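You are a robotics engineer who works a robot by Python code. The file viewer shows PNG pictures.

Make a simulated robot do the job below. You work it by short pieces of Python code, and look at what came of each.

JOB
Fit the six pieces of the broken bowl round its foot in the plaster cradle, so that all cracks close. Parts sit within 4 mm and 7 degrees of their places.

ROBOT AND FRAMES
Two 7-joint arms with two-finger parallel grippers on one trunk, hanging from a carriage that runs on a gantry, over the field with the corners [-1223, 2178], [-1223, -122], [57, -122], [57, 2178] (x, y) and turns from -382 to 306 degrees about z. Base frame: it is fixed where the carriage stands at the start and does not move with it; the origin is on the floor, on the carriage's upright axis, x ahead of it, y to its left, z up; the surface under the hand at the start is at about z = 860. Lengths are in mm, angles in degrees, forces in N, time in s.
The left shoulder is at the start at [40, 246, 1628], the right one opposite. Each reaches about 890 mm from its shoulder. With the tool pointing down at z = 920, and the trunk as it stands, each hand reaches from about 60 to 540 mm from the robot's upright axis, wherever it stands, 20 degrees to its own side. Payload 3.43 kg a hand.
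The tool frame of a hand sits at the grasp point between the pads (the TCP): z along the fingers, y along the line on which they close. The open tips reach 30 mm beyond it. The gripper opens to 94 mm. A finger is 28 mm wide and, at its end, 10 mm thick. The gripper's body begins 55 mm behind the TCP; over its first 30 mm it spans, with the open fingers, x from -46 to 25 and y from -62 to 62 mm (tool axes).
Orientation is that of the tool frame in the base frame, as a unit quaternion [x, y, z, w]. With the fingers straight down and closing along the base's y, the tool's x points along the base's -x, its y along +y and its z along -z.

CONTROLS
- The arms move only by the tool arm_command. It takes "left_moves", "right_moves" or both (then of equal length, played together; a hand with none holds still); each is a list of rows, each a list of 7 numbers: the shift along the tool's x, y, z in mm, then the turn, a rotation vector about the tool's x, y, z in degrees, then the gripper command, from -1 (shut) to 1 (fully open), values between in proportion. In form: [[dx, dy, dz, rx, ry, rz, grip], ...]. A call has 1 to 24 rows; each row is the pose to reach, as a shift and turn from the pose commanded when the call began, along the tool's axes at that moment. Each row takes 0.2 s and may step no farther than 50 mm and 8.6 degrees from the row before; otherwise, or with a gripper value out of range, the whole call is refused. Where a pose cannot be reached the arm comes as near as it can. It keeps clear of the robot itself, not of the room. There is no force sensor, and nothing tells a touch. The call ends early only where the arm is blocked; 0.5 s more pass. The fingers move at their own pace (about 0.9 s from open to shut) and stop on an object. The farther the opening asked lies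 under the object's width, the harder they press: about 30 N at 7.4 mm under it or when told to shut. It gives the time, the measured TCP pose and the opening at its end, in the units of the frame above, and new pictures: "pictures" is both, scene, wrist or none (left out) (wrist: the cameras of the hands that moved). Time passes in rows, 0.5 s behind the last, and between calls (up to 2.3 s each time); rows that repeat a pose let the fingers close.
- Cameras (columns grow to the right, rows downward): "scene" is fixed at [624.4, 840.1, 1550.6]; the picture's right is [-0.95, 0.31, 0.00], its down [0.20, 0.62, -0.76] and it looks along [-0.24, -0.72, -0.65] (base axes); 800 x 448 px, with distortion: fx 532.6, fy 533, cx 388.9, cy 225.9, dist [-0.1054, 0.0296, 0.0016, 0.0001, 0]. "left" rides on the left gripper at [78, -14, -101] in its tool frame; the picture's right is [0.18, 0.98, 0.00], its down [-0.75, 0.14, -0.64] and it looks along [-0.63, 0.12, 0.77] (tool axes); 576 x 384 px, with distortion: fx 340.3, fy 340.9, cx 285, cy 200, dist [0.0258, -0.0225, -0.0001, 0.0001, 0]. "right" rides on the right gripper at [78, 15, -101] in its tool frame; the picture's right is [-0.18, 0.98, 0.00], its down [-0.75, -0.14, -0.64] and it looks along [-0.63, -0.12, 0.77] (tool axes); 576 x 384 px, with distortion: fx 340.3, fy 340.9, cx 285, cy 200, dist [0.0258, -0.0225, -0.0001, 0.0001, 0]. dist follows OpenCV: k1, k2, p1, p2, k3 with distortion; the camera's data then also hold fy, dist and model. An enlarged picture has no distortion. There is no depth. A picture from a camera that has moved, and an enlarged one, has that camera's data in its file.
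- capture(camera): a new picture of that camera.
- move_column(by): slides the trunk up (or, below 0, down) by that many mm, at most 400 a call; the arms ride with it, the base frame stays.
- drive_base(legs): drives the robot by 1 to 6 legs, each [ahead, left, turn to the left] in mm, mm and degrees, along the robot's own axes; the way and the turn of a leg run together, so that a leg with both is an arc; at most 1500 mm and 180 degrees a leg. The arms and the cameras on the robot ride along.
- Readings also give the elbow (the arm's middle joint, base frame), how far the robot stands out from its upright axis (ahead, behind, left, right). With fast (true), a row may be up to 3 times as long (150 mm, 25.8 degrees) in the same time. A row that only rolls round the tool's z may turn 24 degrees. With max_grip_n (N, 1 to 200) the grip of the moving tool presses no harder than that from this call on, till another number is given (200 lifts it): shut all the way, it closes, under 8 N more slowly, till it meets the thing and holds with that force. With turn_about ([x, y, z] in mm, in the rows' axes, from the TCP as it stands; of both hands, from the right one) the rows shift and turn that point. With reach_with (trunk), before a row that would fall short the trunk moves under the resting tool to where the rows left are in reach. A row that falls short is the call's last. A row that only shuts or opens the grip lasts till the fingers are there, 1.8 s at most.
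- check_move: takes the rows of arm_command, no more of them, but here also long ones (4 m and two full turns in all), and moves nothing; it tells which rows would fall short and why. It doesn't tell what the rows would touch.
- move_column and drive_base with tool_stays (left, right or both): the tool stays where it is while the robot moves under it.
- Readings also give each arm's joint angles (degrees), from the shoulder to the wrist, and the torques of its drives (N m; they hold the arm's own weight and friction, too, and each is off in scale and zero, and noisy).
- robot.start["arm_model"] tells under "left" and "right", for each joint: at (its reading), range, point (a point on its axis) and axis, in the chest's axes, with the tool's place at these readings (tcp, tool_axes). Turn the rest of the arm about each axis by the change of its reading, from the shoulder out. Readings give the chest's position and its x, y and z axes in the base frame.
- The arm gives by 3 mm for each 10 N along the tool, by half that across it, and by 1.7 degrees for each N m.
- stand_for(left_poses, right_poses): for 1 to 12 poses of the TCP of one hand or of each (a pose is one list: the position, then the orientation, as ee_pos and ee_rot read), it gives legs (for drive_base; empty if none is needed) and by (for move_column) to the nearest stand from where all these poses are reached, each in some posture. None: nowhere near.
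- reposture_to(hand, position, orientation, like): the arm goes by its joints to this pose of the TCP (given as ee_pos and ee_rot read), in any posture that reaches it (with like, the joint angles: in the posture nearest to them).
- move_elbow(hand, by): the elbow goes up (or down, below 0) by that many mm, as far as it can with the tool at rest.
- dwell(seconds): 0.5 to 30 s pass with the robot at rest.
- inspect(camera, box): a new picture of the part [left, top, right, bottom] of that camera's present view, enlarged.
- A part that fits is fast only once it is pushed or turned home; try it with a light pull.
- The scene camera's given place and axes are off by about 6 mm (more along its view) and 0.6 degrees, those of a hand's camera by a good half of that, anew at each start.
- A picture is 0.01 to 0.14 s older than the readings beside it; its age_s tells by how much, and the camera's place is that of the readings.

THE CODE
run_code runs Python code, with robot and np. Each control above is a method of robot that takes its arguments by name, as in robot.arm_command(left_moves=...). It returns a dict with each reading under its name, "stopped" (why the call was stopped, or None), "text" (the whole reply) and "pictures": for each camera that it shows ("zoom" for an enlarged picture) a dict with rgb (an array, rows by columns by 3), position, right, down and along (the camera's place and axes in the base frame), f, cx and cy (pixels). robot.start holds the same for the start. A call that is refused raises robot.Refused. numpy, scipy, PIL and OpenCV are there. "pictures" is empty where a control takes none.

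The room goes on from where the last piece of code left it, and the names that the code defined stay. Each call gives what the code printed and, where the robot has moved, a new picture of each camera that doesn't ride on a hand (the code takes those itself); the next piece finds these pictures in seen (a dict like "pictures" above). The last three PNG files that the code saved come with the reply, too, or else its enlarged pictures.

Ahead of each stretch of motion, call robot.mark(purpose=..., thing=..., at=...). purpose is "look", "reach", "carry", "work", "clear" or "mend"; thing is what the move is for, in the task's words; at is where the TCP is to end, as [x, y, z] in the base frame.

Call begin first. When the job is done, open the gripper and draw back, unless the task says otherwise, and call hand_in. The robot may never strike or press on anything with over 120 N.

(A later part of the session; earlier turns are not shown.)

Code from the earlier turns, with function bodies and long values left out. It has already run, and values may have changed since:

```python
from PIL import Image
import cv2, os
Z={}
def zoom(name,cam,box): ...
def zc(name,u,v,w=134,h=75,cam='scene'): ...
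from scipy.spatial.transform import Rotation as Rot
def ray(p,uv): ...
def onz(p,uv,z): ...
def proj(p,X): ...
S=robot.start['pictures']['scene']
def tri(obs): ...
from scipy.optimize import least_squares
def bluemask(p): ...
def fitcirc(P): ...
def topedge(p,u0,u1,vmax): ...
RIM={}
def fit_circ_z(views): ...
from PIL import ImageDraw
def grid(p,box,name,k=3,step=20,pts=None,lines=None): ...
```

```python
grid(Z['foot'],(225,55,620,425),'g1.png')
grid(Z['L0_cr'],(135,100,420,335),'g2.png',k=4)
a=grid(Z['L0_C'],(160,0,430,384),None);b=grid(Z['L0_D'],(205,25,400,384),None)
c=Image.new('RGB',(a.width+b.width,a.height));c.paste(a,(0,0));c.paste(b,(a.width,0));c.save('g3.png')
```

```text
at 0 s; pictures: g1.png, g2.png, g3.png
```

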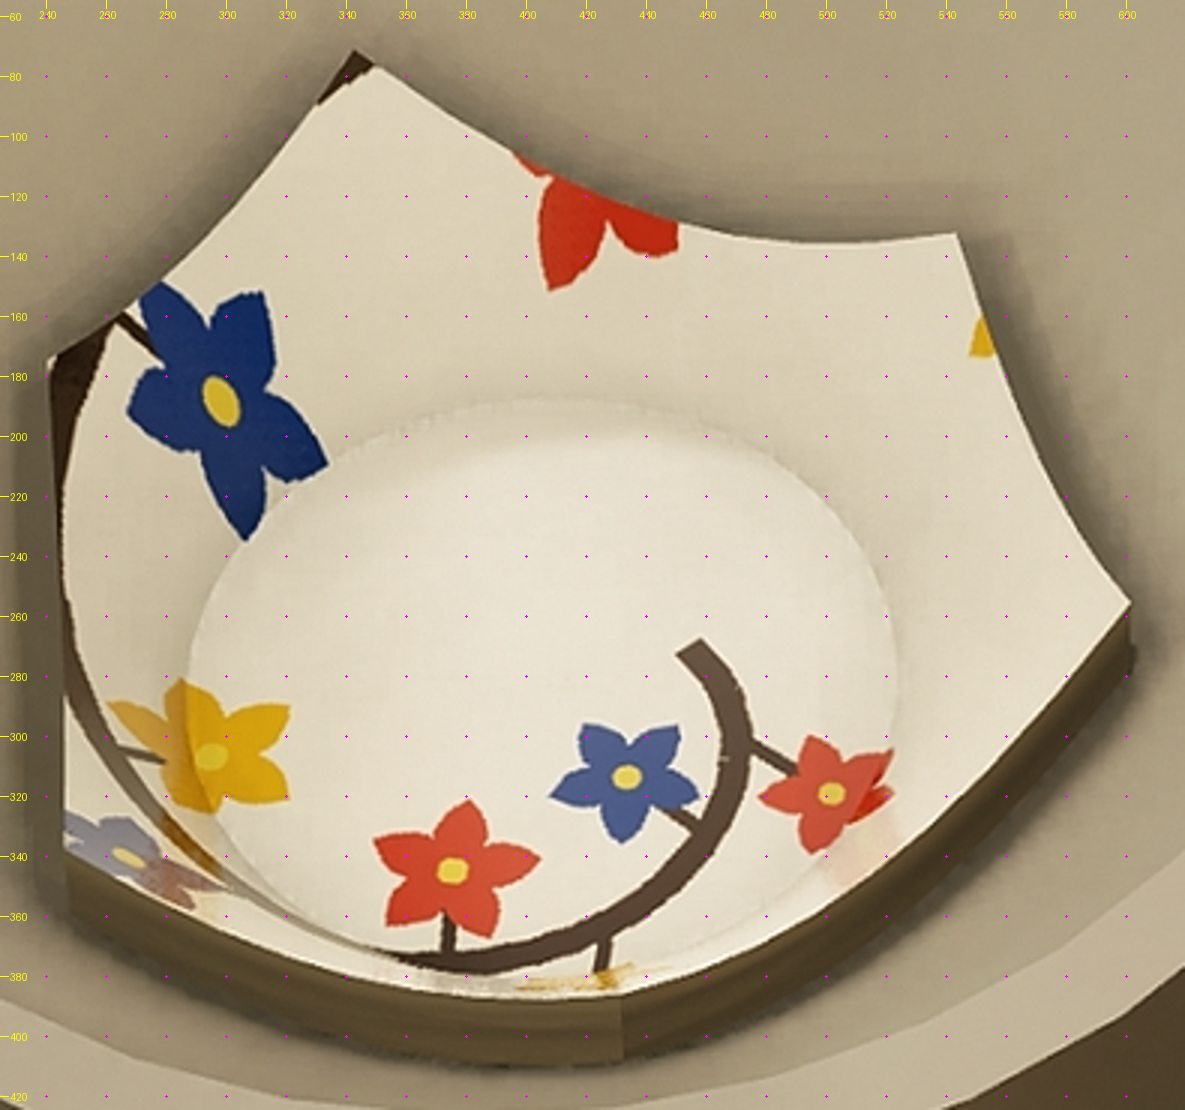

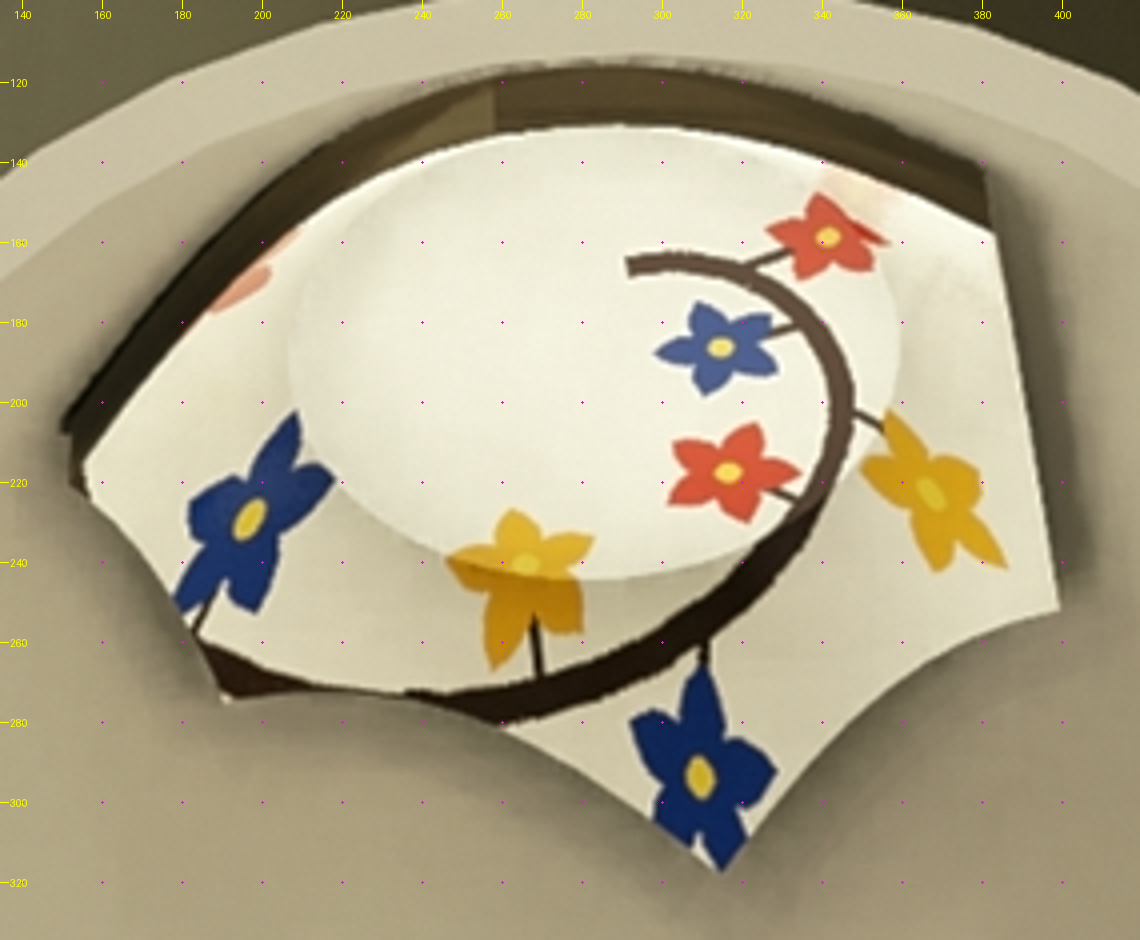

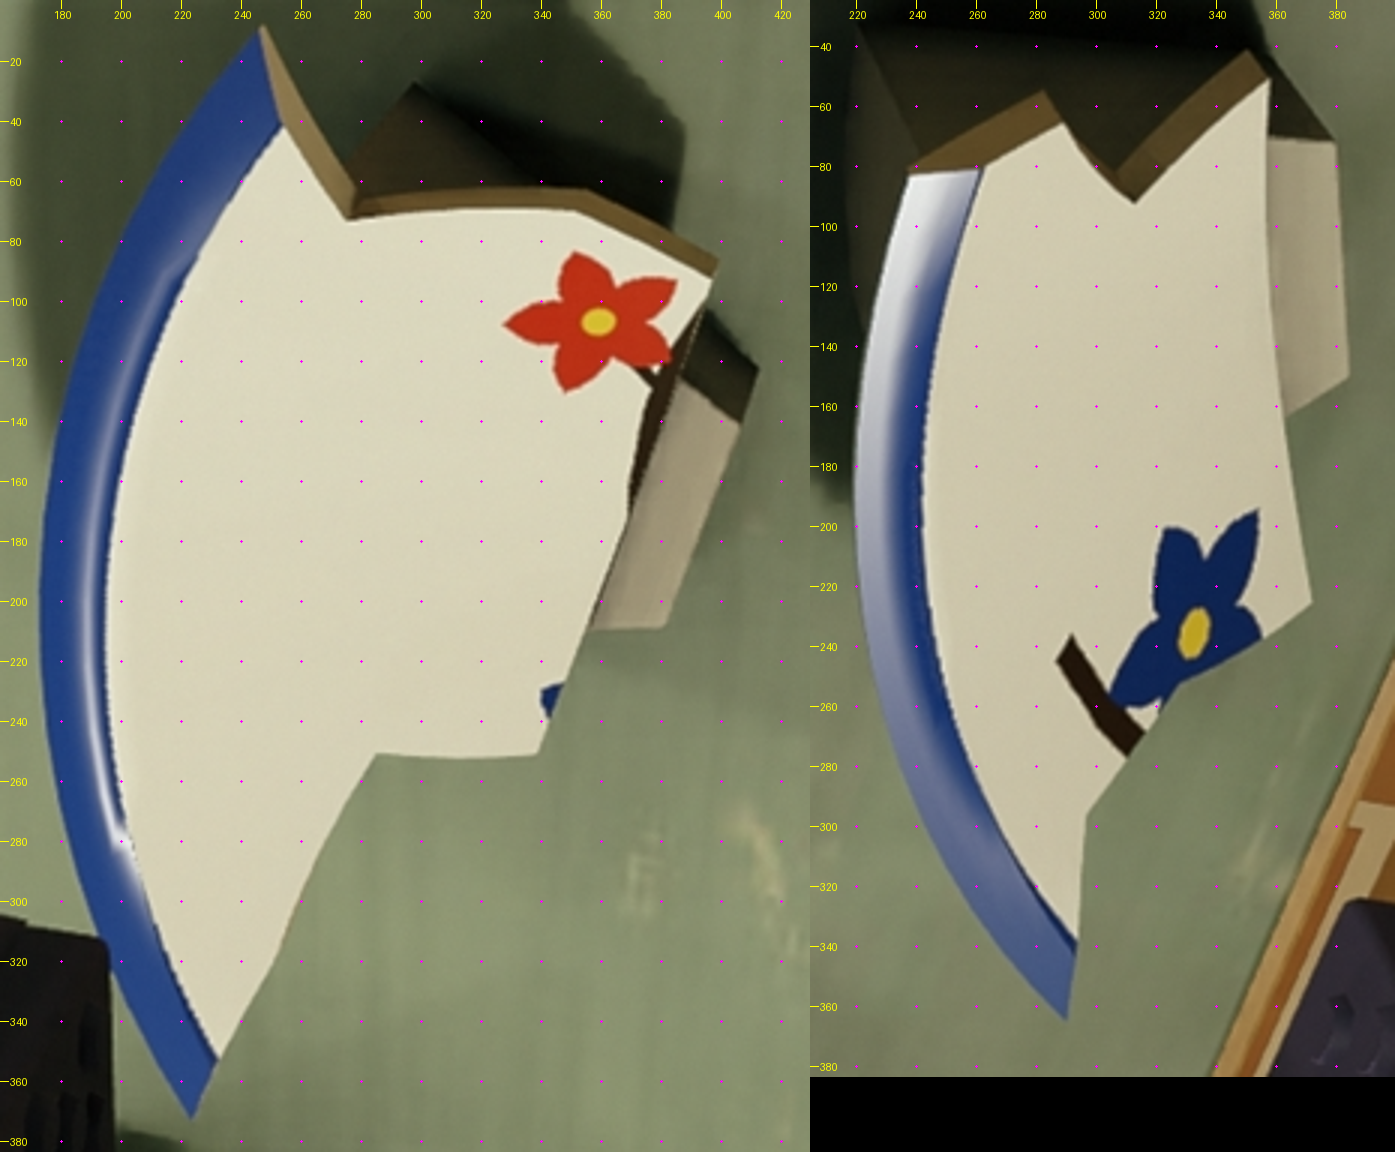

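```python
SIDES=dict(C=(5,6),E=(6,1),F=(1,2),A=(2,3),D=(3,4),B=(4,5))
CAM={k:('left' if k.startswith('L') else 'right' if k.startswith('R') else 'scene') for k in Z}
OBS=[] # (pic, state, piece, vertex, uv, sigma)
def add(pic,state,piece,d,s=0.7):
    for k,uv in d.items(): OBS.append((pic,state,piece,k,np.array(uv,float),s))
add('A','A0','A',dict(Lo=(201.5,117.3),Li=(226.5,124),L1=(262.5,155.5),L2=(252.5,246.5),Lb=(316,301),Rb=(472.5,265),R2=(521,211),R1=(549.5,149),Ri=(543,106),Ro=(538.5,84),L2d=(260.5,267),Lbd=(324,321),Rbd=(478.5,285),R2d=(527.5,231),R1d=(554.5,168)))
add('B','B0','B',dict(Lo=(216.3,168.3),Li=(240,172),L1=(274.5,201.5),L2=(306.5,285),Lb=(376.5,321.5),Rb=(516.5,240),R2=(542.5,166.5),R1=(487,97.5),Ri=(463.5,62),Ro=(442.5,48.5),L2d=(311,307.5),Lbd=(379.5,343.5),Rbd=(520,261.5),R2d=(545.3,188.5),L1d=(279,224)))
add('C','C0','C',dict(Lo=(210.3,138),Li=(238,140.5),L1=(265.5,164.5),L2=(331.5,209),Lb=(336.5,285),Rb=(517,292.5),R2=(530.7,214),R1=(508.7,130),Ri=(536.3,89),Ro=(555.3,78.3),L2d=(330,231.5),Lbd=(335,307),Rbd=(514.3,313.3)))
add('D','D0','D',dict(Lo=(270,207.5),Li=(299.5,195),L1=(328.5,204),L2=(370,267),Lb=(407.5,350.5),Rb=(533.3,249.5),R2=(487.7,174.5),R1=(507.7,81.5),Ri=(492,35.5),Ro=(475,18.5),L1d=(325,226),L2d=(366,289),Lbd=(403.7,372.5),Rbd=(528.5,271)))
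add('E','E0','E',dict(Lo=(245,62),Li=(230.7,89),L1=(225.7,147),L2=(302,214.5),Lb=(333.5,298),Rb=(479,280),R2=(530,225.5),R1=(532.3,135),Ri=(566.5,111),Ro=(604.7,107.3),L1d=(234,166),R1d=(538,155.5),R2d=(536,244.5),Rbd=(485,300)))
add('lie','F0','F',dict(Lb=(361,82.5),L2=(412.3,114.7),L1=(479.5,102.3),Li=(504.5,127),Rb=(240,163.3),R2=(299.5,195.5),R1=(303.5,233),Ri=(340.5,254),Ro=(356,273.5),Rbd=(224,168),R2d=(283,200.5),R1d=(287.3,238)))
add('R0_F','F0','F',dict(Rb=(240,139),Rbd=(219,158),R2=(318,56),R2d=(300,76),R1=(420,61),R1d=(402,81)),2)
add('L0_F','F0','F',dict(L1d=(137,107),L1=(144,107),Li=(181,97)),2.5)
add('L0_C','C0','C',dict(Lo=(223.3,372.5),Li=(232.3,352),L1=(251,320),L2=(285,250.5),Lb=(338.7,250.5),Rb=(397,92.5),R2=(351.5,70),R1=(275.3,73),Ri=(254,42),Ro=(246,8.5),Rbd=(399,86),R2d=(355,62.5),R1d=(279,65.5)))
add('L0_D','D0','D',dict(Lo=(290.3,365),Li=(293.7,337.5),L1=(296.7,296.5),L2=(328,252.5),Lb=(371.8,225.5),Rb=(358,50.5),R2=(312.7,92.3),R1=(288.7,65.5),Ri=(262.7,80),Ro=(237.5,83),Rbd=(350.5,41),R2d=(306.5,82.5),R1d=(282.7,54.5)))
add('foot','foot','O',dict(P1=(343,71.3),P2=(543.5,132.3),P3=(601.3,255.3),P4=(431.7,386.5),P5=(246,337.7),P6=(240,174.5),P4d=(432,408),fb=(298.3,188.3),fy=(295,306.7),fr=(375.3,344.7),fs=(433.3,313.5),fr2=(501.7,319),fb2=(267.3,340.3)))
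add('L0_cr','foot','O',dict(P1=(152,221),P2=(258,132.3),P3=(383.3,157.8),P4=(399.3,251.8),P5=(314.7,317.3),P6=(190.3,275.3),P3d=(380.5,142.5),fb=(196.7,229.3),fy=(265.7,240.3),fr=(316.3,217.5),fs=(314.6,186.3),fr2=(341.5,158.5),fb2=(309.5,293.7)))
EDG=[] # (pic,state,kind,uvs,sigma) circles
for n in 'ABCDE': EDG.append((n,n+'0','rim',RIM[n][::6].astype(float),0.7))
EDG.append(('cradle','foot','cr_out',(np.array([(412,370),(800,43),(1190,330),(770,660),(489,580),(1120,540),(627,85),(1032,105)])+.5)/2-.5,1.0))
EDG.append(('cradle','foot','cr_in',(np.array([(451,360),(810,70),(1152,330),(780,624)])+.5)/2-.5,1.0))
EDG.append(('L0_cr','foot','cr_out',np.array([(73,255),(300,95),(504,250)],float),1.0))
EDG.append(('L0_cr','foot','cr_in',np.array([(94,255),(300,113),(484,250)],float),1.0))

PAR={};PRI={}
def par(name,val,sig=None,mean=None):
    PAR[name]=np.array(val,float).ravel()
    if sig is not None: PRI[name]=(np.array(val if mean is None else mean,float).ravel(),np.array(sig,float))
par('cam_scene',np.zeros(6),[4,4,6,.4,.4,.4]);par('cam_left',np.zeros(6),[2,2,3,.25,.25,.25]);par('cam_right',np.zeros(6),[2,2,3,.25,.25,.25])
par('prof',[84.5,1.22,0.0,8.5,90.3,83.5,0.5],[3,.3,.003,1,3,3,0.6]) # Rin, slope, quad, tv, Rout, Rblue, gap
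par('crad',[79.3,71.6,-24])
c0=np.array([516.2,358.9])
Pw={1:(516.7,307.7),2:(473.4,341),3:(472.8,386.2),4:(522.3,407),5:(561.7,383.1),6:(550.8,329.5)}
for k in range(1,7):
    th=np.degrees(np.arctan2(Pw[k][1]-c0[1],Pw[k][0]-c0[0]))
    par(f'k{k}',[48,th,62,th,76,th,th,th])
for n,v in dict(fb=(536.35,329.35,909.13),fy=(545.6,359.8,901),fr=(529.15,377,901.3),fs=(512.7,372.1,901),fr2=(497,379,900.6),fb2=(553,380,918)).items():
    par('pt_'+n,np.array(v)-[*c0,965.5])
par('foot',[*c0,965.5,0,0,0],[50,50,50,.05,.05,.01])
def zin(r,P=None):
    P=PAR if P is None else P
    Rin,s,q=P['prof'][:3];d=Rin-r
    return -s*d+q*d*d
def vert(piece,v,P=None):
    P=PAR if P is None else P
    pr=P['prof'];g=pr[6]
    dn=v.endswith('d');v=v[:-1] if dn else v
    if 'pt_'+v in P: return P['pt_'+v]
    if piece=='O':
        k=P['k'+v[1]];r,th=k[0]-g/2,k[1];z=zin(r,P)
    else:
        k=P['k%d'%SIDES[piece][0 if v[0]=='L' else 1]];sg=-1 if v[0]=='L' else 1
        if v[1]=='b': r,th=k[0]+g/2,k[1]
        elif v[1]=='2': r,th=k[2],k[3]
        elif v[1]=='1': r,th=k[4],k[5]
        elif v[1]=='i': r,th=pr[5],k[6]
        else: r,th=pr[4],k[7]
        th=th+sg*np.degrees(g/2/r)
        z=0 if v[1]=='o' else zin(r,P)
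    return np.array([r*np.cos(np.radians(th)),r*np.sin(np.radians(th)),z-(pr[3] if dn else 0)])
def poseR(x): return Rot.from_rotvec(np.radians([x[3],x[4],0])).as_matrix()@Rot.from_euler('z',x[5],degrees=True).as_matrix()
def midang(piece,P=None):
    a=vert(piece,'Lo',P)+vert(piece,'Ro',P);return np.degrees(np.arctan2(a[1],a[0]))
BASE={} # state -> (R0,t0,pivot): pose = perturbation about pivot
def spose(state,P=None):
    P=PAR if P is None else P
    x=P[state]
    if state in BASE:
        R0,t0,pv=BASE[state]
        dR=Rot.from_rotvec(np.radians(x[3:])).as_matrix()
        R=dR@R0
        return R,(R0@pv+t0)+x[:3]-R@pv
    return poseR(x),x[:3]
def camfix(p,cam,P=None,pic=None):
    P=PAR if P is None else P
    e=P['cam_'+cam].copy()
    if pic is not None and 'h_'+pic.split('_')[0] in P: e=e+P['h_'+pic.split('_')[0]]
    M=np.c_[p['right'],p['down'],p['along']]
    U,_,Vt=np.linalg.svd(M);M=U@Vt
    M2=M@Rot.from_rotvec(np.radians(e[3:])).as_matrix()
    q=dict(p);q['position']=p['position']+M@e[:3];q['right'],q['down'],q['along']=M2.T
    return q
cen=dict(A=(744.8,277.6),B=(572,246),C=(315.6,277.7),D=(287.2,448.6),E=(743.2,451.4))
for n in 'ABCDE':
    uv=[o[4] for o in OBS if o[0]==n and o[3] in('Lo','Ro')]
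    m=onz(Z[n],uv,951.5).mean(0)[:2]-cen[n]
    yaw=np.degrees(np.arctan2(m[1],m[0]))-midang(n)
    par(n+'0',[*cen[n],951.5,0,0,yaw],[100,100,100,1.0,1.0,100])
# F: rough pose by Kabsch to points on z=880
def kabsch(A,B):
    a,b=A.mean(0),B.mean(0);U,_,Vt=np.linalg.svd((B-b).T@(A-a));D=np.diag([1,1,np.linalg.det(U@Vt)]);R=U@D@Vt
    return R,b-R@a
o=[o for o in OBS if o[0]=='lie' and not o[3].endswith('d')]
R,t=kabsch(np.array([vert('F',q[3]) for q in o]),onz(Z['lie'],[q[4] for q in o],880))
def piv(piece):
    return np.mean([vert(piece,v) for v in ['Lo','Ro','L1','R1','L2','R2','Lb','Rb']],0)
BASE['F0']=(R,t,piv('F'));par('F0',np.zeros(6))
def resid(P,detail=False,states=None):
    out=[];cams={};poses={};det=[]
    def C(pic):
        if pic not in cams: cams[pic]=camfix(Z[pic],CAM[pic],P,pic)
        return cams[pic]
    def Po(s):
        if s not in poses: poses[s]=spose(s,P)
        return poses[s]
    for pic,st,pc,v,uv,s in OBS:
        if states is not None and st not in states: continue
        R,t=Po(st);e=proj(C(pic),R@vert(pc,v,P)+t)[0]-uv
        out.append(e/s);det.append((pic,st,v,e))
    for pic,st,kind,uv,s in EDG:
        if states is not None and st not in states: continue
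        R,t=Po(st);c=C(pic)
        r0,z0={'rim':(P['prof'][4],0),'cr_out':(P['crad'][0],P['crad'][2]),'cr_in':(P['crad'][1],P['crad'][2])}[kind]
        d=ray(c,uv)@R;o=R.T@(c['position']-t);tt=(z0-o[2])/d[:,2];X=o+d*tt[:,None]
        X2=X.copy();X2[:,:2]*=(r0/np.hypot(X[:,0],X[:,1]))[:,None]
        tg=np.c_[-X2[:,1],X2[:,0],0*tt]/r0
        a=proj(c,X2@R.T+t);b=proj(c,(X2+tg*.1)@R.T+t)-a;b/=np.linalg.norm(b,axis=1,keepdims=True)
        e=(a-uv)[:,0]*b[:,1]-(a-uv)[:,1]*b[:,0]
        out.append(e/s);det.append((pic,st,kind,e))
    for n,(m,s) in PRI.items(): out.append((P[n]-m)/s)
    for f in EXTRA: out.append(np.atleast_1d(f(P)))
    return det if detail else np.concatenate(out)
def same_height(P):
    h=[]
    for n in 'ABCDE':
        R,t=spose(n+'0',P);h.append((R@((vert(n,'Lo',P)+vert(n,'Ro',P))/2)+t)[2])
    h=np.array(h);return (h-h.mean())/1.0
EXTRA=[same_height]
def solve(names=None,states=None,show=2.0):
    names=list(PAR) if names is None else names
    x0=np.concatenate([PAR[n] for n in names]);idx=np.cumsum([0]+[len(PAR[n]) for n in names])
    def unpack(x):
        P=dict(PAR)
        for i,n in enumerate(names):P[n]=x[idx[i]:idx[i+1]]
        return P
    f=least_squares(lambda x:resid(unpack(x),states=states),x0,loss='soft_l1',f_scale=2,x_scale='jac',max_nfev=40)
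    PAR.update(unpack(f.x))
    sd=np.sqrt(np.diag(np.linalg.pinv(f.jac.T@f.jac)))
    global SD
    SD={n:sd[idx[i]:idx[i+1]] for i,n in enumerate(names)}
    print('rms',np.sqrt(np.mean(f.fun**2)))
    for pic,st,v,e in resid(PAR,True,states):
        if np.abs(e).max()>show: print('  big',pic,st,v,e)
import time;t0=time.time();solve();print(time.time()-t0)
for n in PAR: print(n,PAR[n],SD[n])
```

```text
rms 0.8393272791913668
  big R0_F F0 R2 [-2.8  -0.24]
  big R0_F F0 R2d [-8.54 -1.13]
  big R0_F F0 R1 [8.03 0.53]
  big cradle foot cr_out [-0.31  0.88 -0.21 -1.65 10.63  6.7  -0.65 -3.7 ]
18.150206565856934
cam_scene [ 3.05  0.4   1.78  0.08 -0.01 -0.07] [2.83 2.69 4.73 0.13 0.16 0.16]
cam_left [ 0.57 -0.53  1.26  0.33  0.02  0.29] [1.67 1.75 2.37 0.14 0.16 0.17]
cam_right [-0.52  1.45 -0.23 -0.14 -0.05 -0.07] [1.78 1.89 2.59 0.23 0.23 0.23]
prof [83.79  1.2  -0.    8.63 89.48 83.25 -0.01] [0.63 0.02 0.   0.1  0.65 0.61 0.3 ]
crad [ 79.22  71.38 -24.7 ] [0.53 0.49 0.52]
k1 [ 50.86 -87.96  63.62 -96.91  76.57 -89.9  -95.16 -99.88] [0.36 0.25 0.5  0.29 0.58 0.28 0.3  0.33]
k2 [  46.9  -155.96   61.01 -147.1    75.22 -158.12 -154.11 -151.02] [0.34 0.27 0.49 0.3  0.58 0.31 0.32 0.32]
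k3 [ 50.86 149.08  63.65 137.89  76.68 135.93 140.64 145.  ] [0.36 0.26 0.5  0.27 0.58 0.27 0.27 0.27]
k4 [46.84 83.06 61.02 92.25 75.17 83.12 84.8  86.08] [0.34 0.24 0.49 0.27 0.57 0.25 0.26 0.26]
k5 [49.8  25.88 62.99 17.87 76.21 30.03 33.67 36.95] [0.35 0.24 0.5  0.26 0.58 0.26 0.26 0.26]
k6 [ 45.89 -42.02  60.33 -39.03  74.93 -28.89 -32.91 -35.93] [0.33 0.27 0.48 0.26 0.57 0.25 0.26 0.26]
pt_fb [ 19.74 -31.03 -57.22] [0.26 0.31 0.64]
pt_fy [ 28.54  -1.08 -65.15] [0.27 0.26 0.67]
pt_fr [ 12.3   16.33 -65.09] [0.21 0.26 0.66]
pt_fs [ -4.03  11.79 -65.05] [0.2  0.25 0.65]
pt_fr2 [-19.92  18.71 -65.08] [0.24 0.27 0.65]
pt_fb2 [ 39.34  18.71 -48.71] [0.31 0.29 0.6 ]
foot [513.12 359.64 965.25  -0.01  -0.01   0.  ] [2.31 1.94 2.93 0.05 0.05 0.01]
A0 [ 741.16  278.34  954.02    0.85    0.19 -277.27] [3.42 2.51 3.15 0.53 0.4  0.49]
B0 [ 567.2   245.76  952.81    0.84   -0.46 -127.18] [2.63 2.18 3.13 0.48 0.41 0.49]
C0 [312.81 277.61 952.96   0.33  -0.04 -94.01] [1.91 1.74 3.   0.26 0.17 0.17]
D0 [ 285.07  448.43  953.61    0.39    0.12 -177.27] [1.96 2.12 2.91 0.23 0.18 0.17]
E0 [739.02 450.87 953.11   0.59   0.06 -48.43] [3.38 2.65 3.08 0.44 0.33 0.29]
F0 [ 0.44  2.95  4.91  4.61 -0.72  2.86] [2.35 2.06 3.18 0.3  0.38 0.28]
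at 0 s; pictures: none, as the robot has not moved
```

```python
i=[k for k,e in enumerate(EDG) if e[0]=='cradle' and e[2]=='cr_out'][0]
EDG[i]=EDG[i][:3]+(EDG[i][3][[0,1,2,3,6]],1.0)
OBS[:]=[o for o in OBS if not(o[0]=='R0_F' and o[3] in('R2d','R1'))]
solve()
def CF(pic): return camfix(Z[pic],CAM[pic],PAR,pic)
VN=['Lo','Li','L1','L2','Lb','Rb','R2','R1','Ri','Ro']
for n in 'ABCDEF':
    R,t=spose(n+'0');m=midang(n)
    rm=np.array([np.cos(np.radians(m)),np.sin(np.radians(m)),0])
    print(n,'mid',round(m,1),'out dir in world',round(np.degrees(np.arctan2(*(R@rm)[1::-1])),1),'rim mid',R@(rm*89.5)+t,'up',R[:,2])
R,t=spose('F0')
for v in VN+['L1d','L2d','Lbd','Rbd','R2d','R1d']: print(v,R@vert('F',v)+t)
print('C stand',tri([(CF('C'),(466.7,322)),(CF('L0_C'),(385,124))]),tri([(CF('C'),(466,341)),(CF('L0_C'),(406.5,141))]),tri([(CF('C'),(458,397)),(CF('L0_C'),(412.3,122.5))]))
print('D stand',tri([(CF('D'),(526,314)),(CF('L0_D'),(380,71.5))]),tri([(CF('D'),(468,368)),(CF('L0_D'),(384.5,150))]))
for nm,a,b in [('ledge R out',(579,311.5),(467,185)),('ledge L out',(506,342),(480,245)),('ledge R in',(573,293.5),(444,176)),('ledge L in',(483,330),(462,253)),('base R',(579.5,374),(482,153)),('top L in',(407,214.5),(378,326)),('top L out',(386,202.5),(360,334))]:
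    print(nm,tri([(CF('lie'),a),(CF('L0_F'),b)]))
def outline(n,N=6):
    P=[vert(n,v) for v in ['Lo','Li','L1','L2','Lb','Rb','R2','R1','Ri','Ro']]
    out=[]
    for a,b in zip(P[:-1],P[1:]):
        for s in np.linspace(0,1,N,endpoint=False):
            q=a+(b-a)*s;r=np.hypot(q[0],q[1]);out.append([q[0],q[1],min(0,zin(r))])
    a0=np.arctan2(P[-1][1],P[-1][0]);a1=np.arctan2(P[0][1],P[0][0]);a1=a0+(a1-a0)%(2*np.pi)
    for a in np.linspace(a0,a1,25): out.append([PAR['prof'][4]*np.cos(a),PAR['prof'][4]*np.sin(a),0])
    return np.array(out)
im=Image.new('RGB',(900,900),'white');d=ImageDraw.Draw(im)
for n in 'ABCDEF':
    o=outline(n);d.line([(450+4.5*x,450-4.5*y) for x,y,z in o],fill='black');c=piv(n);d.text((450+4.5*c[0],450-4.5*c[1]),n,fill='red')
im.save('plan.png')
def overlay(pic,items,box=None,k=2,name='ov.png'):
    c=CF(pic);L=[]
    for n,(R,t) in items: L.append((proj(c,outline(n)@R.T+t),(0,255,0)))
    h,w=Z[pic]['rgb'].shape[:2]
    return grid(Z[pic],box or (0,0,w,h),name,k=k,step=40,lines=L)
overlay('foot',[(n,spose('foot')) for n in 'ABCDEF'])
```

```text
rms 0.48422066661829405
  big R0_F F0 R2 [-3.02 -0.81]
A mid 176.9 out dir in world -100.3 rim mid [724.92 189.59 953.45] up [ 0.   -0.01  1.  ]
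B mid 61.5 out dir in world -65.7 rim mid [603.71 163.82 952.87] up [-0.01 -0.01  1.  ]
C mid 0.5 out dir in world -93.5 rim mid [306.94 187.97 953.38] up [-0. -0.  1.]
D mid 115.5 out dir in world -61.7 rim mid [327.07 369.37 953.8 ] up [ 0.   -0.01  1.  ]
E mid -67.9 out dir in world -116.4 rim mid [699.01 370.38 953.19] up [ 0.   -0.01  1.  ]
F mid -125.5 out dir in world 118.5 rim mid [437.92 144.78 873.65] up [-0.5   0.6   0.63]
Lo [409.09 117.76 876.72]
Li [409.35 110.5  882.81]
L1 [414.17  98.86 884.93]
L2 [435.38  93.98 881.36]
Lb [447.33  75.63 883.51]
Rb [494.36 104.14 885.6 ]
R2 [479.8  122.8  883.74]
R1 [484.06 147.36 891.24]
Ri [475.75 158.12 889.7 ]
Ro [472.04 162.04 884.07]
L1d [418.46  93.67 879.49]
L2d [439.66  88.8  875.92]
Lbd [451.61  70.45 878.07]
Rbd [498.64  98.96 880.16]
R2d [484.09 117.61 878.3 ]
R1d [488.34 142.17 885.8 ]
C stand (array([292.71, 241.79, 895.69]), [np.float64(0.022204475318643377), np.float64(0.022204475318527022)]) (array([296.48, 249.39, 896.18]), [np.float64(0.10270620471805891), np.float64(0.10270620471816162)]) (array([296.81, 249.23, 872.73]), [np.float64(0.13373953818869833), np.float64(0.13373953818865197)])
D stand (array([288.25, 413.86, 899.99]), [np.float64(0.08163189089870411), np.float64(0.08163189089874724)]) (array([310.6 , 424.58, 899.96]), [np.float64(0.04711250466225186), np.float64(0.04711250466204539)])
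ledge R out (array([417.52, 212.4 , 898.44]), [np.float64(0.05928575800473924), np.float64(0.05928575800487154)])
ledge L out (array([441.6 , 217.93, 898.82]), [np.float64(0.10295350036432435), np.float64(0.10295350036431639)])
ledge R in (array([416.36, 203.89, 897.21]), [np.float64(0.3869264650369028), np.float64(0.38692646503702993)])
ledge L in (array([446.43, 211.42, 898.84]), [np.float64(0.07564155013857403), np.float64(0.07564155013866998)])
base R (array([417.94, 213.54, 873.89]), [np.float64(0.15971345541685947), np.float64(0.15971345541693532)])
top L in (array([461.84, 188.16, 928.59]), [np.float64(0.16950691194080622), np.float64(0.16950691194081555)])
top L out (array([466.32, 181.87, 929.  ]), [np.float64(0.11751789570342022), np.float64(0.11751789570360895)])
at 0 s; pictures: plan.png, ov.png
```

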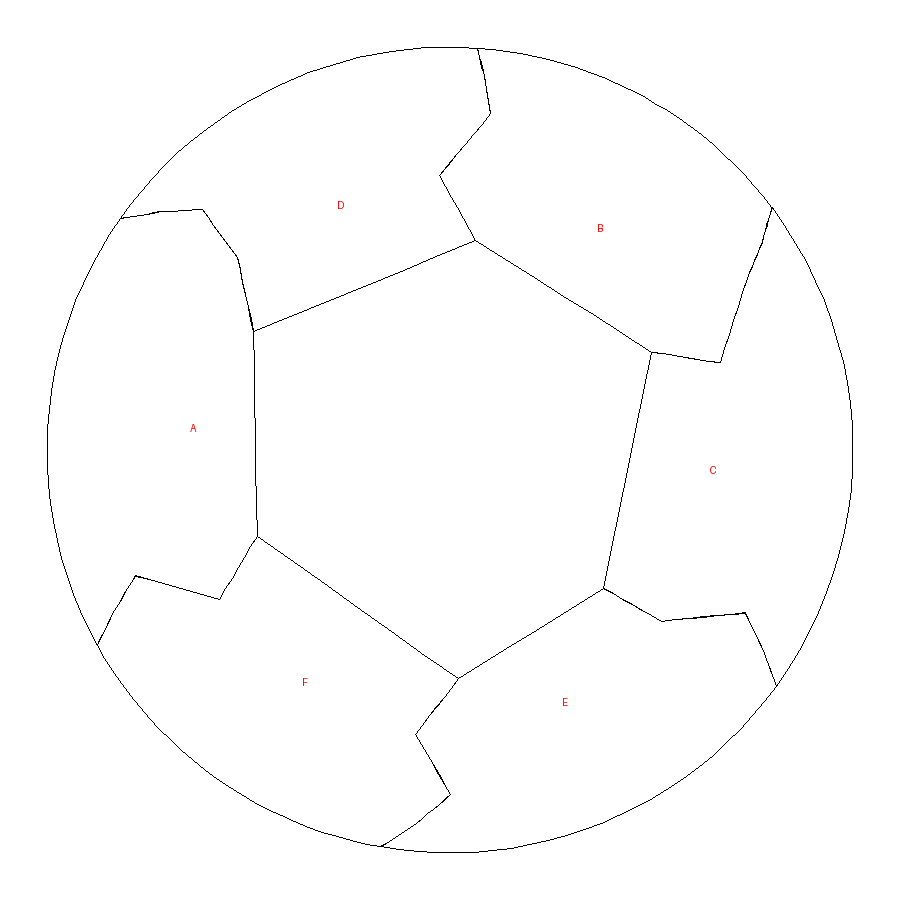

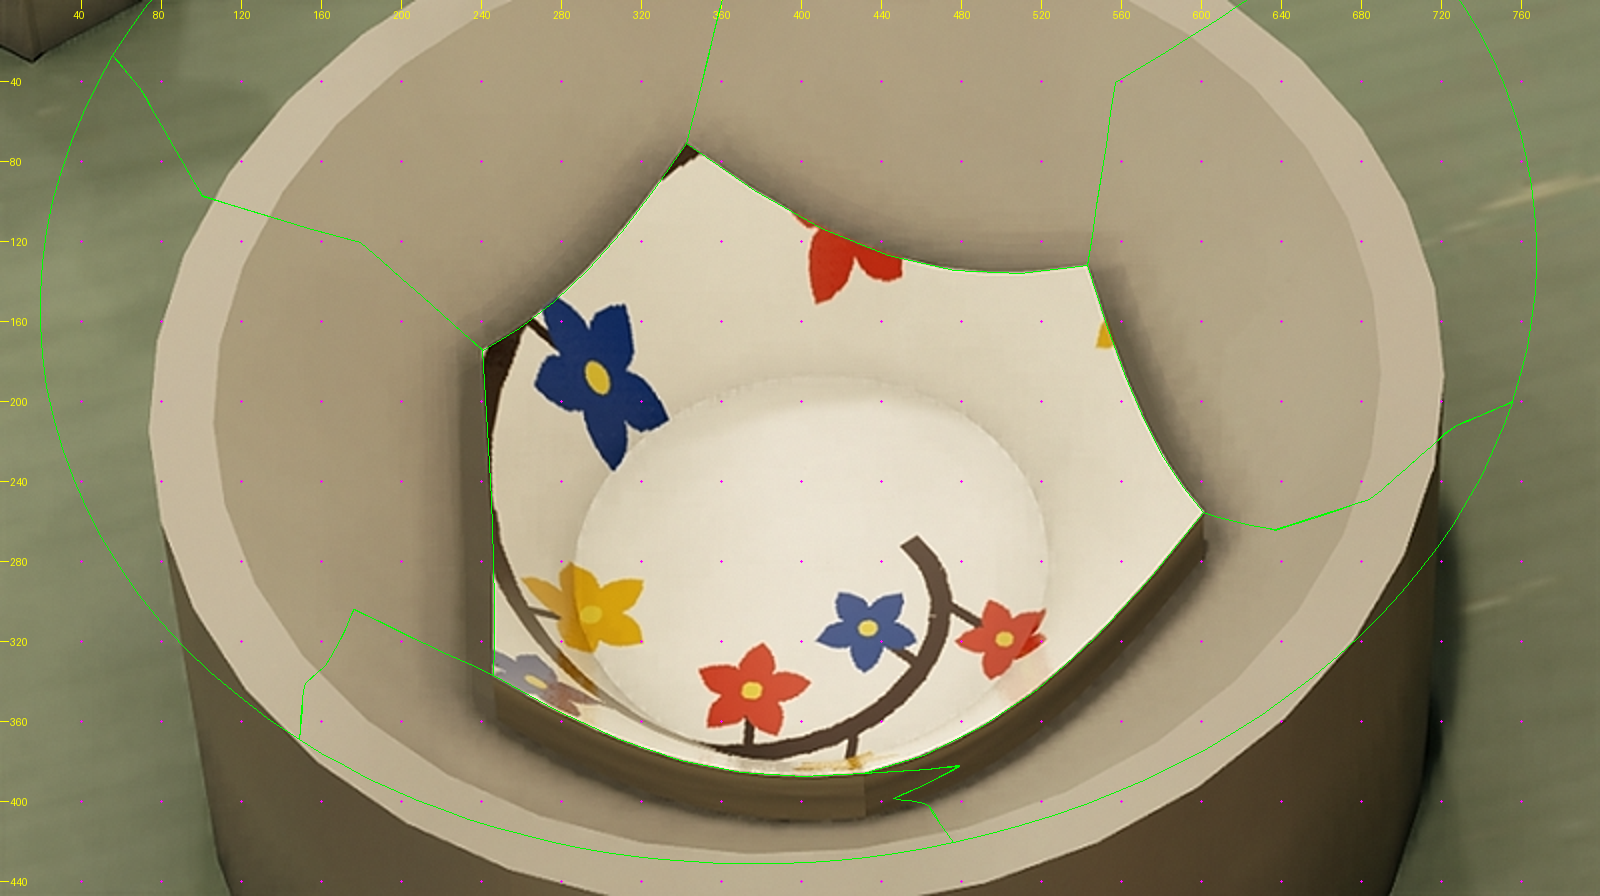

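```python
AM=robot.start['arm_model']
def rodr(a,q):
    K=np.array([[0,-a[2],a[1]],[a[2],0,-a[0]],[-a[1],a[0],0]]);return np.eye(3)+np.sin(q)*K+(1-np.cos(q))*K@K
AMN={h:dict(at=np.array(AM[h]['at']),rng=np.array(AM[h]['range']),pt=np.array(AM[h]['point']),ax=np.array(AM[h]['axis'])/np.linalg.norm(AM[h]['axis'],axis=1,keepdims=True),tcp=np.array(AM[h]['tcp']),T=np.array(AM[h]['tool_axes']).T) for h in AM}
def fk(h,q):
    m=AMN[h];R=np.eye(3);t=np.zeros(3);pts=[];axs=[]
    for i in range(7):
        pts.append(R@m['pt'][i]+t);axs.append(R@m['ax'][i])
        Ri=rodr(m['ax'][i],np.radians(q[i]-m['at'][i]));t=t+R@(m['pt'][i]-Ri@m['pt'][i]);R=R@Ri
    return R@m['tcp']+t,R@m['T'],np.array(pts),np.array(axs)
def logR(R):
    c=np.clip((np.trace(R)-1)/2,-1,1);a=np.arccos(c);v=np.array([R[2,1]-R[1,2],R[0,2]-R[2,0],R[1,0]-R[0,1]])
    if a<1e-6: return v/2
    if a>3.1: return Rot.from_matrix(R).as_rotvec()
    return v*a/(2*np.sin(a))
def ik(h,p,R,q0,it=60,null=0.3):
    m=AMN[h];lo,hi=m['rng'].T;mid=(lo+hi)/2;hr=(hi-lo)/2;q=np.array(q0,float)
    for k in range(it):
        P,T,pts,axs=fk(h,q)
        e=np.r_[(p-P)/300,logR(R@T.T)]
        J=np.r_[np.cross(axs,P-pts).T/300,axs.T]
        x=(q-mid)/hr;w=1/(1+6*np.abs(x)**8)
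        Jw=J*w;Ji=Jw.T@np.linalg.inv(Jw@J.T+1e-4*np.eye(6))
        en=np.linalg.norm(e);ee=e*min(1,0.4/max(en,1e-9))
        g=-x**7*null*(k<it-6)
        dq=Ji@ee+(np.eye(7)-Ji@J)@g*0.5
        q=np.clip(q+np.degrees(dq),lo,hi)
        if en<1e-4 and np.abs(dq).max()<2e-3: break
    P,T,pts,axs=fk(h,q)
    err=np.linalg.norm(p-P)+np.degrees(np.linalg.norm(logR(R@T.T)))*3
    return q,err,np.min(np.minimum(q-lo,hi-q))
def Rz(a): return Rot.from_euler('z',a,degrees=True).as_matrix()
def tochest(st,p,R):
    Rc=Rz(st[2]);return Rc.T@(p-np.array([st[0],st[1],st[3]])),Rc.T@R
ALPHA=np.arctan(1/PAR['prof'][1])
def rimgrasp(n,dphi=0,beta=0,s=1,depth=18):
    # tool pose in the bowl frame; s=+1: tool y = inward normal
    a=np.radians(midang(n)+dphi);er=np.array([np.cos(a),np.sin(a),0]);ez=np.array([0,0,1.])
    dn=-np.sin(ALPHA)*er-np.cos(ALPHA)*ez;nin=-np.cos(ALPHA)*er+np.sin(ALPHA)*ez
    pr=PAR['prof'];top=er*(pr[0]+pr[3]/pr[1]/2)
    z=rodr(nin,np.radians(beta))@dn;y=s*nin;x=np.cross(y,z)
    tip=top+dn*depth
    return tip-30*z,np.c_[x,y,z]
def W(state,g):
    R,t=spose(state);return R@g[0]+t,R@g[1]
for h in('left','right'):
    print(fk(h,robot.start[h+'_joint angles'])[0]+robot.start['chest position'])
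print(np.degrees(ALPHA))
SC=camfix(S,'scene')
print('table corners',onz(SC,[[683,325],[508,142],[0,232]],860))
print('counter edge',onz(SC,[[274,170],[0,220],[232,0]],900))
print(robot.check_move(right_moves=[[0,0,50,0,0,0,1]]))
```

```text
[ 265.94  287.95 1166.2 ]
[ 458.77   59.46 1205.68]
39.8447303625811
table corners [[ -24.41  466.1   860.  ]
 [ -13.39 -148.33  860.  ]
 [1144.94 -167.47  860.  ]]
counter edge [[  561.63  -144.01   900.  ]
 [ 1123.8   -150.94   900.  ]
 [  546.38 -1416.11   900.  ]]
{'stopped': None, 'text': "right hand would fall short: row 1 (row 1: the arm would meet the robot's body; short by 37.0 mm and 0.0 degrees; another posture of the arm reaches the last pose; with reach_with the robot looks for a place from which the rows are in reach)", 'right hand would fall short': "row 1 (row 1: the arm would meet the robot's body; short by 37.0 mm and 0.0 degrees; another posture of the arm reaches the last pose; with reach_with the robot looks for a place from which the rows are in reach)", 'pictures': {}}
at 0 s; pictures: scene
```

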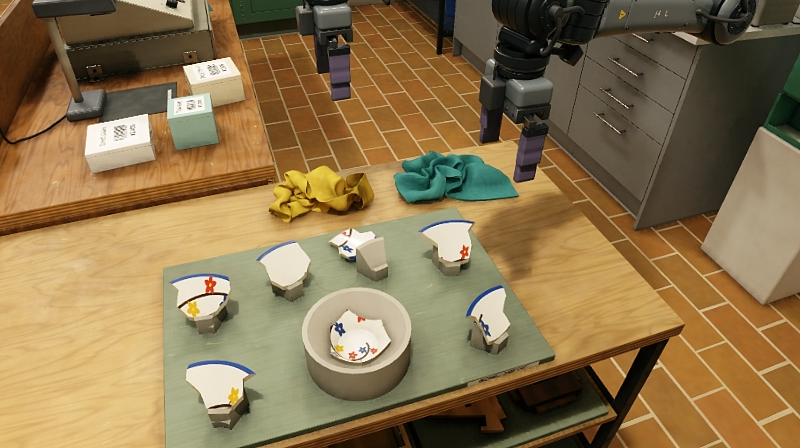

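```python
ST=dict(robot.start)
def cur(h): return np.array(ST[h+'_ee_pos'],float),Rot.from_quat(ST[h+'_ee_rot']).as_matrix()
def row(p0,R0,p,R,g): return [*(R0.T@(p-p0)),*np.degrees(Rot.from_matrix(R0.T@R).as_rotvec()),g]
def chk(h,poses):
    p0,R0=cur(h)
    return robot.check_move(**{h+'_moves':[[float(v) for v in row(p0,R0,np.array(p,float),R,1)] for p,R in poses]})['text']
p0,R0=cur('left')
for z in (1200,1100,1000,900,820):
    print(z,chk('left',[((266,287,z),R0),((100,200,z),R0),((0,0,z),R0)]))
def pl(g): return [float(v) for v in (*g[0],*Rot.from_matrix(g[1]).as_quat())]
for n in 'ABCDE':
  for h in('left','right'):
    for s in (1,-1):
        g=rimgrasp(n,s=s)
        try:
            r=robot.stand_for(**{h+'_poses':[pl(W(n+'0',g)),pl(W('foot',g))]});print(n,h,s,r['text'])
        except robot.Refused as e: print(n,h,s,'refused',e)
```

```text
1200 left hand would fall short: row 1, 2, 3 (row 1: the arm would meet the robot's body; short by 32.0 mm and 0.0 degrees; another posture of the arm reaches the last pose; with reach_with the robot looks for a place from which the rows are in reach)
1100 every row is in reach
1000 every row is in reach
900 every row is in reach
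820 left hand would fall short: row 3 (row 3: the arm would meet the robot's body; short by 55.0 mm and 0.0 degrees; another posture of the arm reaches the last pose; with reach_with the robot looks for a place from which the rows are in reach)
A left 1 legs: [[53.8, 0.0, 0.0], [0.0, 0.0, -30.0]]
by: -300.0
A left -1 legs: [[53.8, 0.0, 0.0], [0.0, 0.0, -30.0]]
by: -300.0
A right 1 legs: [[53.8, 75.0, 0.0], [0.0, 0.0, 30.0]]
by: -300.0
A right -1 legs: [[53.8, 75.0, 0.0], [0.0, 0.0, 30.0]]
by: -300.0
B left 1 legs: [[53.8, 75.0, 0.0], [0.0, 0.0, -30.0]]
by: -300.0
B left -1 legs: [[53.8, 75.0, 0.0], [0.0, 0.0, -30.0]]
by: -300.0
B right 1 legs: [[53.8, 450.0, 0.0], [0.0, 0.0, 30.0]]
by: -300.0
B right -1 legs: [[53.8, 300.0, 0.0], [0.0, 0.0, 60.0]]
by: -200.0
C left 1 legs: [[53.8, 0.0, 0.0], [0.0, 0.0, -60.0]]
by: -200.0
C left -1 legs: [[53.8, 75.0, 0.0], [0.0, 0.0, -30.0]]
by: -300.0
C right 1 legs: [[53.8, 300.0, 0.0], [0.0, 0.0, 60.0]]
by: -200.0
C right -1 legs: [[53.8, 300.0, 0.0], [0.0, 0.0, 60.0]]
by: -200.0
D left 1 legs: [[53.8, 75.0, 0.0]]
by: -100.0
D left -1 legs: []
by: -300.0
D right 1 legs: [[0.0, 525.0, 0.0]]
by: -200.0
D right -1 legs: [[0.0, 525.0, 0.0]]
by: -200.0
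E left 1 legs: [[53.8, 0.0, 0.0]]
by: -400.0
E left -1 legs: [[53.8, 0.0, 0.0]]
by: -400.0
E right 1 legs: [[53.8, 225.0, 0.0], [0.0, 0.0, 15.0]]
by: -400.0
E right -1 legs: [[53.8, 225.0, 0.0], [0.0, 0.0, 15.0]]
by: -400.0
at 0 s; pictures: scene
```

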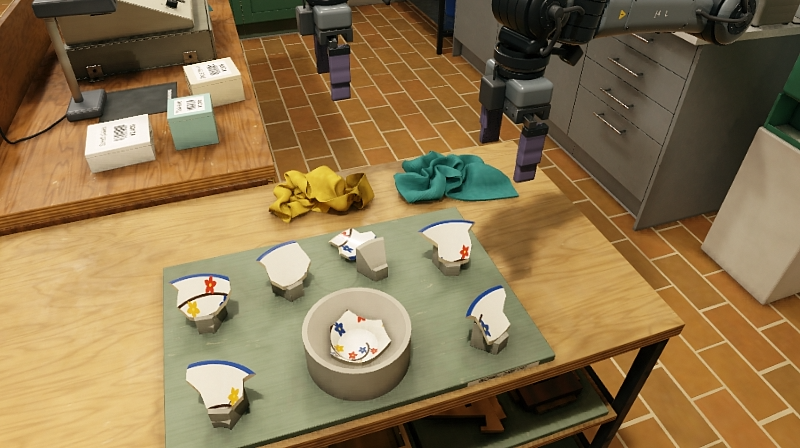

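```python
def bfk(h,Q):
    m=AMN[h];N=len(Q);R=np.tile(np.eye(3),(N,1,1));t=np.zeros((N,3));pts=[];axs=[]
    for i in range(7):
        pts.append(R@m['pt'][i]+t);axs.append(R@m['ax'][i]);a=m['ax'][i]
        K=np.array([[0,-a[2],a[1]],[a[2],0,-a[0]],[-a[1],a[0],0]]);q=np.radians(Q[:,i]-m['at'][i])
        Ri=np.eye(3)+np.sin(q)[:,None,None]*K+(1-np.cos(q))[:,None,None]*(K@K)
        t=t+np.einsum('nij,nj->ni',R,m['pt'][i]-Ri@m['pt'][i]);R=R@Ri
    return R@m['tcp']+t,R@m['T'],np.stack(pts,1),np.stack(axs,1)
def bik(h,P,Rt,Q,it=60,free7=False,null=0.4):
    m=AMN[h];lo,hi=m['rng'].T.copy();lo[1]=-5
    if free7: lo[6],hi[6]=-2000,2000
    mid=(lo+hi)/2;hr=(hi-lo)/2;Q=Q.copy()
    for k in range(it):
        p,T,pts,axs=bfk(h,Q)
        e=np.c_[(P-p)/300,Rot.from_matrix(Rt@T.transpose(0,2,1)).as_rotvec()]
        J=np.concatenate([np.cross(axs,p[:,None]-pts)/300,axs],2).transpose(0,2,1)
        x=(Q-mid)/hr;w=1/(1+6*np.abs(x)**8)
        Jw=J*w[:,None];Ji=Jw.transpose(0,2,1)@np.linalg.inv(Jw@J.transpose(0,2,1)+3e-4*np.eye(6))
        en=np.linalg.norm(e,axis=1,keepdims=True);ee=e*np.minimum(1,0.4/np.maximum(en,1e-9))
        g=-x**7*null*(k<it-8)*.5
        dq=(Ji@(ee-(J@g[...,None])[...,0])[...,None])[...,0]+g
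        Q=np.clip(Q+np.degrees(dq),lo,hi)
    p,T,pts,axs=bfk(h,Q)
    err=np.linalg.norm(P-p,axis=1)+np.degrees(Rot.from_matrix(Rt@T.transpose(0,2,1)).magnitude())*3
    mg=np.minimum(Q-lo,hi-Q);mg[:,3]=np.minimum(Q[:,3]-15,hi[3]-Q[:,3])
    return Q,err,mg.min(1),pts
def widegrasp(tilt=0,s=1,tipoff=1.5):
    # across F's two widest corners; tilt>0 leans the hand toward the rim side
    a=(vert('F','L1')+vert('F','L1d'))/2;b=(vert('F','R1')+vert('F','R1d'))/2
    y=(b-a);y[2]=0;y/=np.linalg.norm(y)
    R,t=spose('F0');dn=R.T@np.array([0,0,-1.]);dn-=y*(dn@y);dn/=np.linalg.norm(dn)
    u=np.cross(y,dn);u*=np.sign(u[2])
    z=np.cos(np.radians(tilt))*dn-np.sin(np.radians(tilt))*u
    y=s*y;Rg=np.c_[np.cross(y,z),y,z];c=(a+b)/2
    # slide along z until the lowest tip corner is tipoff above the mat
    p=c-30*z
    low=min((R@(p+Rg@np.array([sx*14,sy*50,30]))+t)[2] for sx in(-1,1) for sy in(-1,1))
    p=p+z*(low-873-tipoff)/(-(R@z)[2])
    return p,Rg
TG=[]
for n in 'ABCDE':
    g=rimgrasp(n);TG+=[W(n+'0',g),W('foot',g)]
g=widegrasp(10);TG+=[W('F0',g),W('foot',g)]
stands=[(55,y,hd,z) for y in range(-100,801,100) for hd in range(-90,91,15) for z in (1250,1325,1400,1475)]
seeds={'left':[[30,30,0,70,0,-80,0],[40,70,60,70,0,-40,0],[40,50,-60,70,0,-40,0]],'right':[[30,30,0,70,0,-80,0],[40,70,60,70,0,-40,0],[40,50,-60,70,0,-40,0]]}
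t0=time.time();RES={}
for h in('left','right'):
    P=[];RR=[]
    for st in stands:
        for p,R in TG:
            a,b=tochest(st,p,R);P.append(a);RR.append(b)
    P=np.array(P);RR=np.array(RR);best=np.full(len(P),-99.)
    ok=np.linalg.norm(P-135*RR[:,:,2]-55*RR[:,:,2]-AMN[h]['pt'][1],axis=1)<720
    for s in seeds[h]:
        Q,err,mg,pts=bik(h,P[ok],RR[ok],np.tile(np.array(s,float),(ok.sum(),1)),free7=True,it=50)
        best[ok]=np.maximum(best[ok],np.where(err<2,mg,-np.minimum(err,90)))
    RES[h]=best.reshape(len(stands),-1)
    o=np.argsort(-RES[h].min(1))[:10]
    print(h,time.time()-t0)
    for i in o: print(stands[i],RES[h][i].round(0))
```

```text
left 5.94811749458313
(55, 0, -60, 1475) [ 17.  -6. -16.   5.   8.  28.   3.   2.  21.   5.  24.  25.]
(55, -100, -45, 1475) [ 23.   4.   1. -21.  13.   5.   9.   8.  45.   8.  27.  48.]
(55, 0, -45, 1475) [ 16.   4. -29.  30.   2.  11.   6.   8.  36.   0.  25.  52.]
(55, 100, -75, 1475) [ 14.  -8. -32.   3.   4.  45.   0. -12.  16.   1.  22.  15.]
(55, 100, -60, 1475) [ 11.   0. -49.  19. -19.  22.   3.   6.  28. -23.  24.  47.]
(55, 200, -90, 1475) [ 12.   6. -44.  -5.   0.  36. -11. -51.   6. -13.  22.   9.]
(55, 100, -45, 1475) [ 11.   6. -49.  55. -54.  12.   6.  19.  30. -46.  29.  45.]
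(55, 200, -75, 1475) [  8.   1. -61.   8. -44.  49.   4.   0.  22. -40.  24.  31.]
(55, 300, -90, 1475) [  7.  10. -66.   3. -64.  46.   2. -13.  16. -56.  20.  19.]
(55, -100, -15, 1475) [ 28.  35.   3. -39.   5. -13.  11.  53.  49.   4.  37. -75.]
right 11.47418212890625
(55, 500, 75, 1475) [ -1.  10.  -1.  12.   1.  53.  25.   8.  15.   8.  32. -14.]
(55, 600, 60, 1475) [-20.   0.   3.   9.   2.  21.  35.  12.  26.  14.   9.   1.]
(55, 600, 45, 1475) [  8.   7.  21.   7.  11.  12.  31.   7.  30.  54.  14. -25.]
(55, 500, 60, 1475) [ 15.  12.  17.   8.   7.  18.  26.   4.  42.  35.  10. -42.]
(55, 600, 30, 1475) [ -5.  18.  14.   5.  37.   7.  30.   5.  28.  30.  20. -48.]
(55, 600, 60, 1400) [  4.   0.   1.   8. -38.  33.  25.   5.  22.   6.  11. -57.]
(55, 400, 90, 1475) [ -4.  12.  -4.  21.   0.  51.  18.   8.   9.   3.  30. -58.]
(55, 400, 75, 1475) [  9.  11.   8.  10.   5.  45.  24.   6.  30.  21.  37. -58.]
(55, 500, 45, 1475) [ 34.  16.  50.   7.  22.  13.  10.   4.  34.  51.  10. -70.]
(55, 500, 15, 1475) [ 13.  24.  17. -34.  15.  -7.  31.   0.  21.  26.  24. -77.]
at 0 s; pictures: none, as the robot has not moved
```

```python
VAR=[]
for n in 'ABCDE':
    for be in(-20,0,20):
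        g=rimgrasp(n,beta=be);VAR.append((n,be,W(n+'0',g),W('foot',g)))
for tl in(0,8,16):
    g=widegrasp(tl);VAR.append(('F',tl,W('F0',g),W('foot',g)))
TG=[x for v in VAR for x in v[2:]]
stands=[(55,y,hd,z) for y in range(-100,701,50) for hd in range(-75,76,15) for z in (1440,1490,1540,1590)]
t0=time.time();RES={}
for h in('left','right'):
    P=[];RR=[]
    for st in stands:
        Rc=Rz(st[2]);o=np.array([st[0],st[1],st[3]])
        for p,R in TG: P.append(Rc.T@(p-o));RR.append(Rc.T@R)
    P=np.array(P);RR=np.array(RR);best=np.full(len(P),-99.)
    ok=np.linalg.norm(P-190*RR[:,:,2]-AMN[h]['pt'][1],axis=1)<705
    for s in seeds[h]:
        Q,err,mg,pts=bik(h,P[ok],RR[ok],np.tile(np.array(s,float),(ok.sum(),1)),free7=True,it=45)
        best[ok]=np.maximum(best[ok],np.where(err<2,mg,-np.minimum(err,90)))
    RES[h]=best.reshape(len(stands),6,3,2).min(3)
    b=RES[h].max(2);o=np.argsort(-b.min(1))[:8]
    print(h,time.time()-t0)
    for i in o: print(stands[i],b[i].round(0),RES[h][i].argmax(1),RES[h][i][:,1].round(0))
b=np.maximum(RES['left'].max(2),RES['right'].max(2));o=np.argsort(-b.min(1))[:10]
for i in o: print(stands[i],RES['left'][i].max(1).round(0),RES['right'][i].max(1).round(0))
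```

```text
left 14.298446416854858
(55, 100, -60, 1590) [12. 12. 12. 19. 19. 47.] [1 0 1 0 0 2] [12. 11. 12.  4. 13. 44.]
(55, 200, -75, 1590) [ 9. 12.  9. 14. 15. 41.] [0 0 1 0 0 2] [ 9.  9.  9. -5. 10. 32.]
(55, 150, -60, 1590) [13. 13.  8. 20. 15. 48.] [0 0 1 0 0 2] [13. 10.  8. 11. 10. 46.]
(55, 100, -45, 1590) [20. 16.  8. 20. 16. 46.] [1 1 1 0 0 1] [20. 16.  8. 18. 10. 46.]
(55, 150, -75, 1590) [12. 10. 13.  8. 20. 34.] [2 0 1 0 0 2] [  8.   5.  13. -90.  13.  26.]
(55, 50, -60, 1540) [16. 10. 11.  7. 17. 36.] [2 0 1 0 0 2] [ 6.  5. 11.  4.  9. 35.]
(55, 150, -75, 1540) [13.  7.  7.  8. 13. 32.] [2 0 1 0 0 2] [ 4.  2.  7.  0.  6. 24.]
(55, 250, -75, 1590) [21. 11.  6. 16. 12. 44.] [1 0 1 0 0 2] [21.  9.  6.  6.  8. 39.]
right 34.25663638114929
(55, 450, 60, 1590) [17. 15. 19. 16. 32.  9.] [0 0 1 2 0 2] [-5. 13. 19. 12. 29.  6.]
(55, 400, 75, 1590) [13. 12. 22. 14. 31.  9.] [0 1 2 2 1 2] [ 4. 12. 14. 12. 31.  6.]
(55, 400, 60, 1590) [22. 15. 23. 14. 35.  8.] [1 0 1 2 1 2] [22. 11. 23. 10. 35.  3.]
(55, 500, 45, 1590) [19.  8. 13. 19. 43. 11.] [0 1 0 2 1 2] [-99.   8.  10.  13.  43.   6.]
(55, 500, 60, 1590) [ 9.  8. 16. 19. 27.  9.] [0 0 2 2 1 1] [-99. -99.  16.  15.  27.   9.]
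(55, 450, 45, 1590) [16.  7. 14. 16. 40.  8.] [0 1 0 2 1 2] [ 5.  7.  9. 11. 40.  4.]
(55, 400, 45, 1590) [18.  7. 14. 15. 35.  7.] [1 2 0 2 0 2] [18.  6.  8. 10. 35.  2.]
(55, 350, 60, 1590) [23. 10. 21. 13. 38.  7.] [1 1 1 2 0 2] [23. 10. 21.  9. 32.  2.]
(55, 100, -60, 1590) [12. 12. 12. 19. 19. 47.] [-99. -99. -99. -99. -99. -99.]
(55, 200, -75, 1590) [ 9. 12.  9. 14. 15. 41.] [-99. -99. -99. -99. -99. -99.]
(55, 450, 60, 1590) [-99. -99. -99. -99. -99. -99.] [17. 15. 19. 16. 32.  9.]
(55, 400, 75, 1590) [-99. -99. -99. -99. -99. -99.] [13. 12. 22. 14. 31.  9.]
(55, 400, 60, 1590) [-99. -99. -99. -99. -99. -99.] [22. 15. 23. 14. 35.  8.]
(55, 150, -60, 1590) [13. 13.  8. 20. 15. 48.] [-99. -99. -99. -99. -99. -99.]
(55, 100, -45, 1590) [20. 16.  8. 20. 16. 46.] [-99. -99. -99. -99. -99. -99.]
(55, 500, 45, 1590) [-99. -99. -99. -99. -99. -99.] [19.  8. 13. 19. 43. 11.]
(55, 150, -75, 1590) [12. 10. 13.  8. 20. 34.] [-99. -99. -99. -99. -99. -99.]
(55, 500, 60, 1590) [-99. -99. -99. -99. -99. -99.] [ 9.  8. 16. 19. 27.  9.]
at 0 s; pictures: none, as the robot has not moved
```

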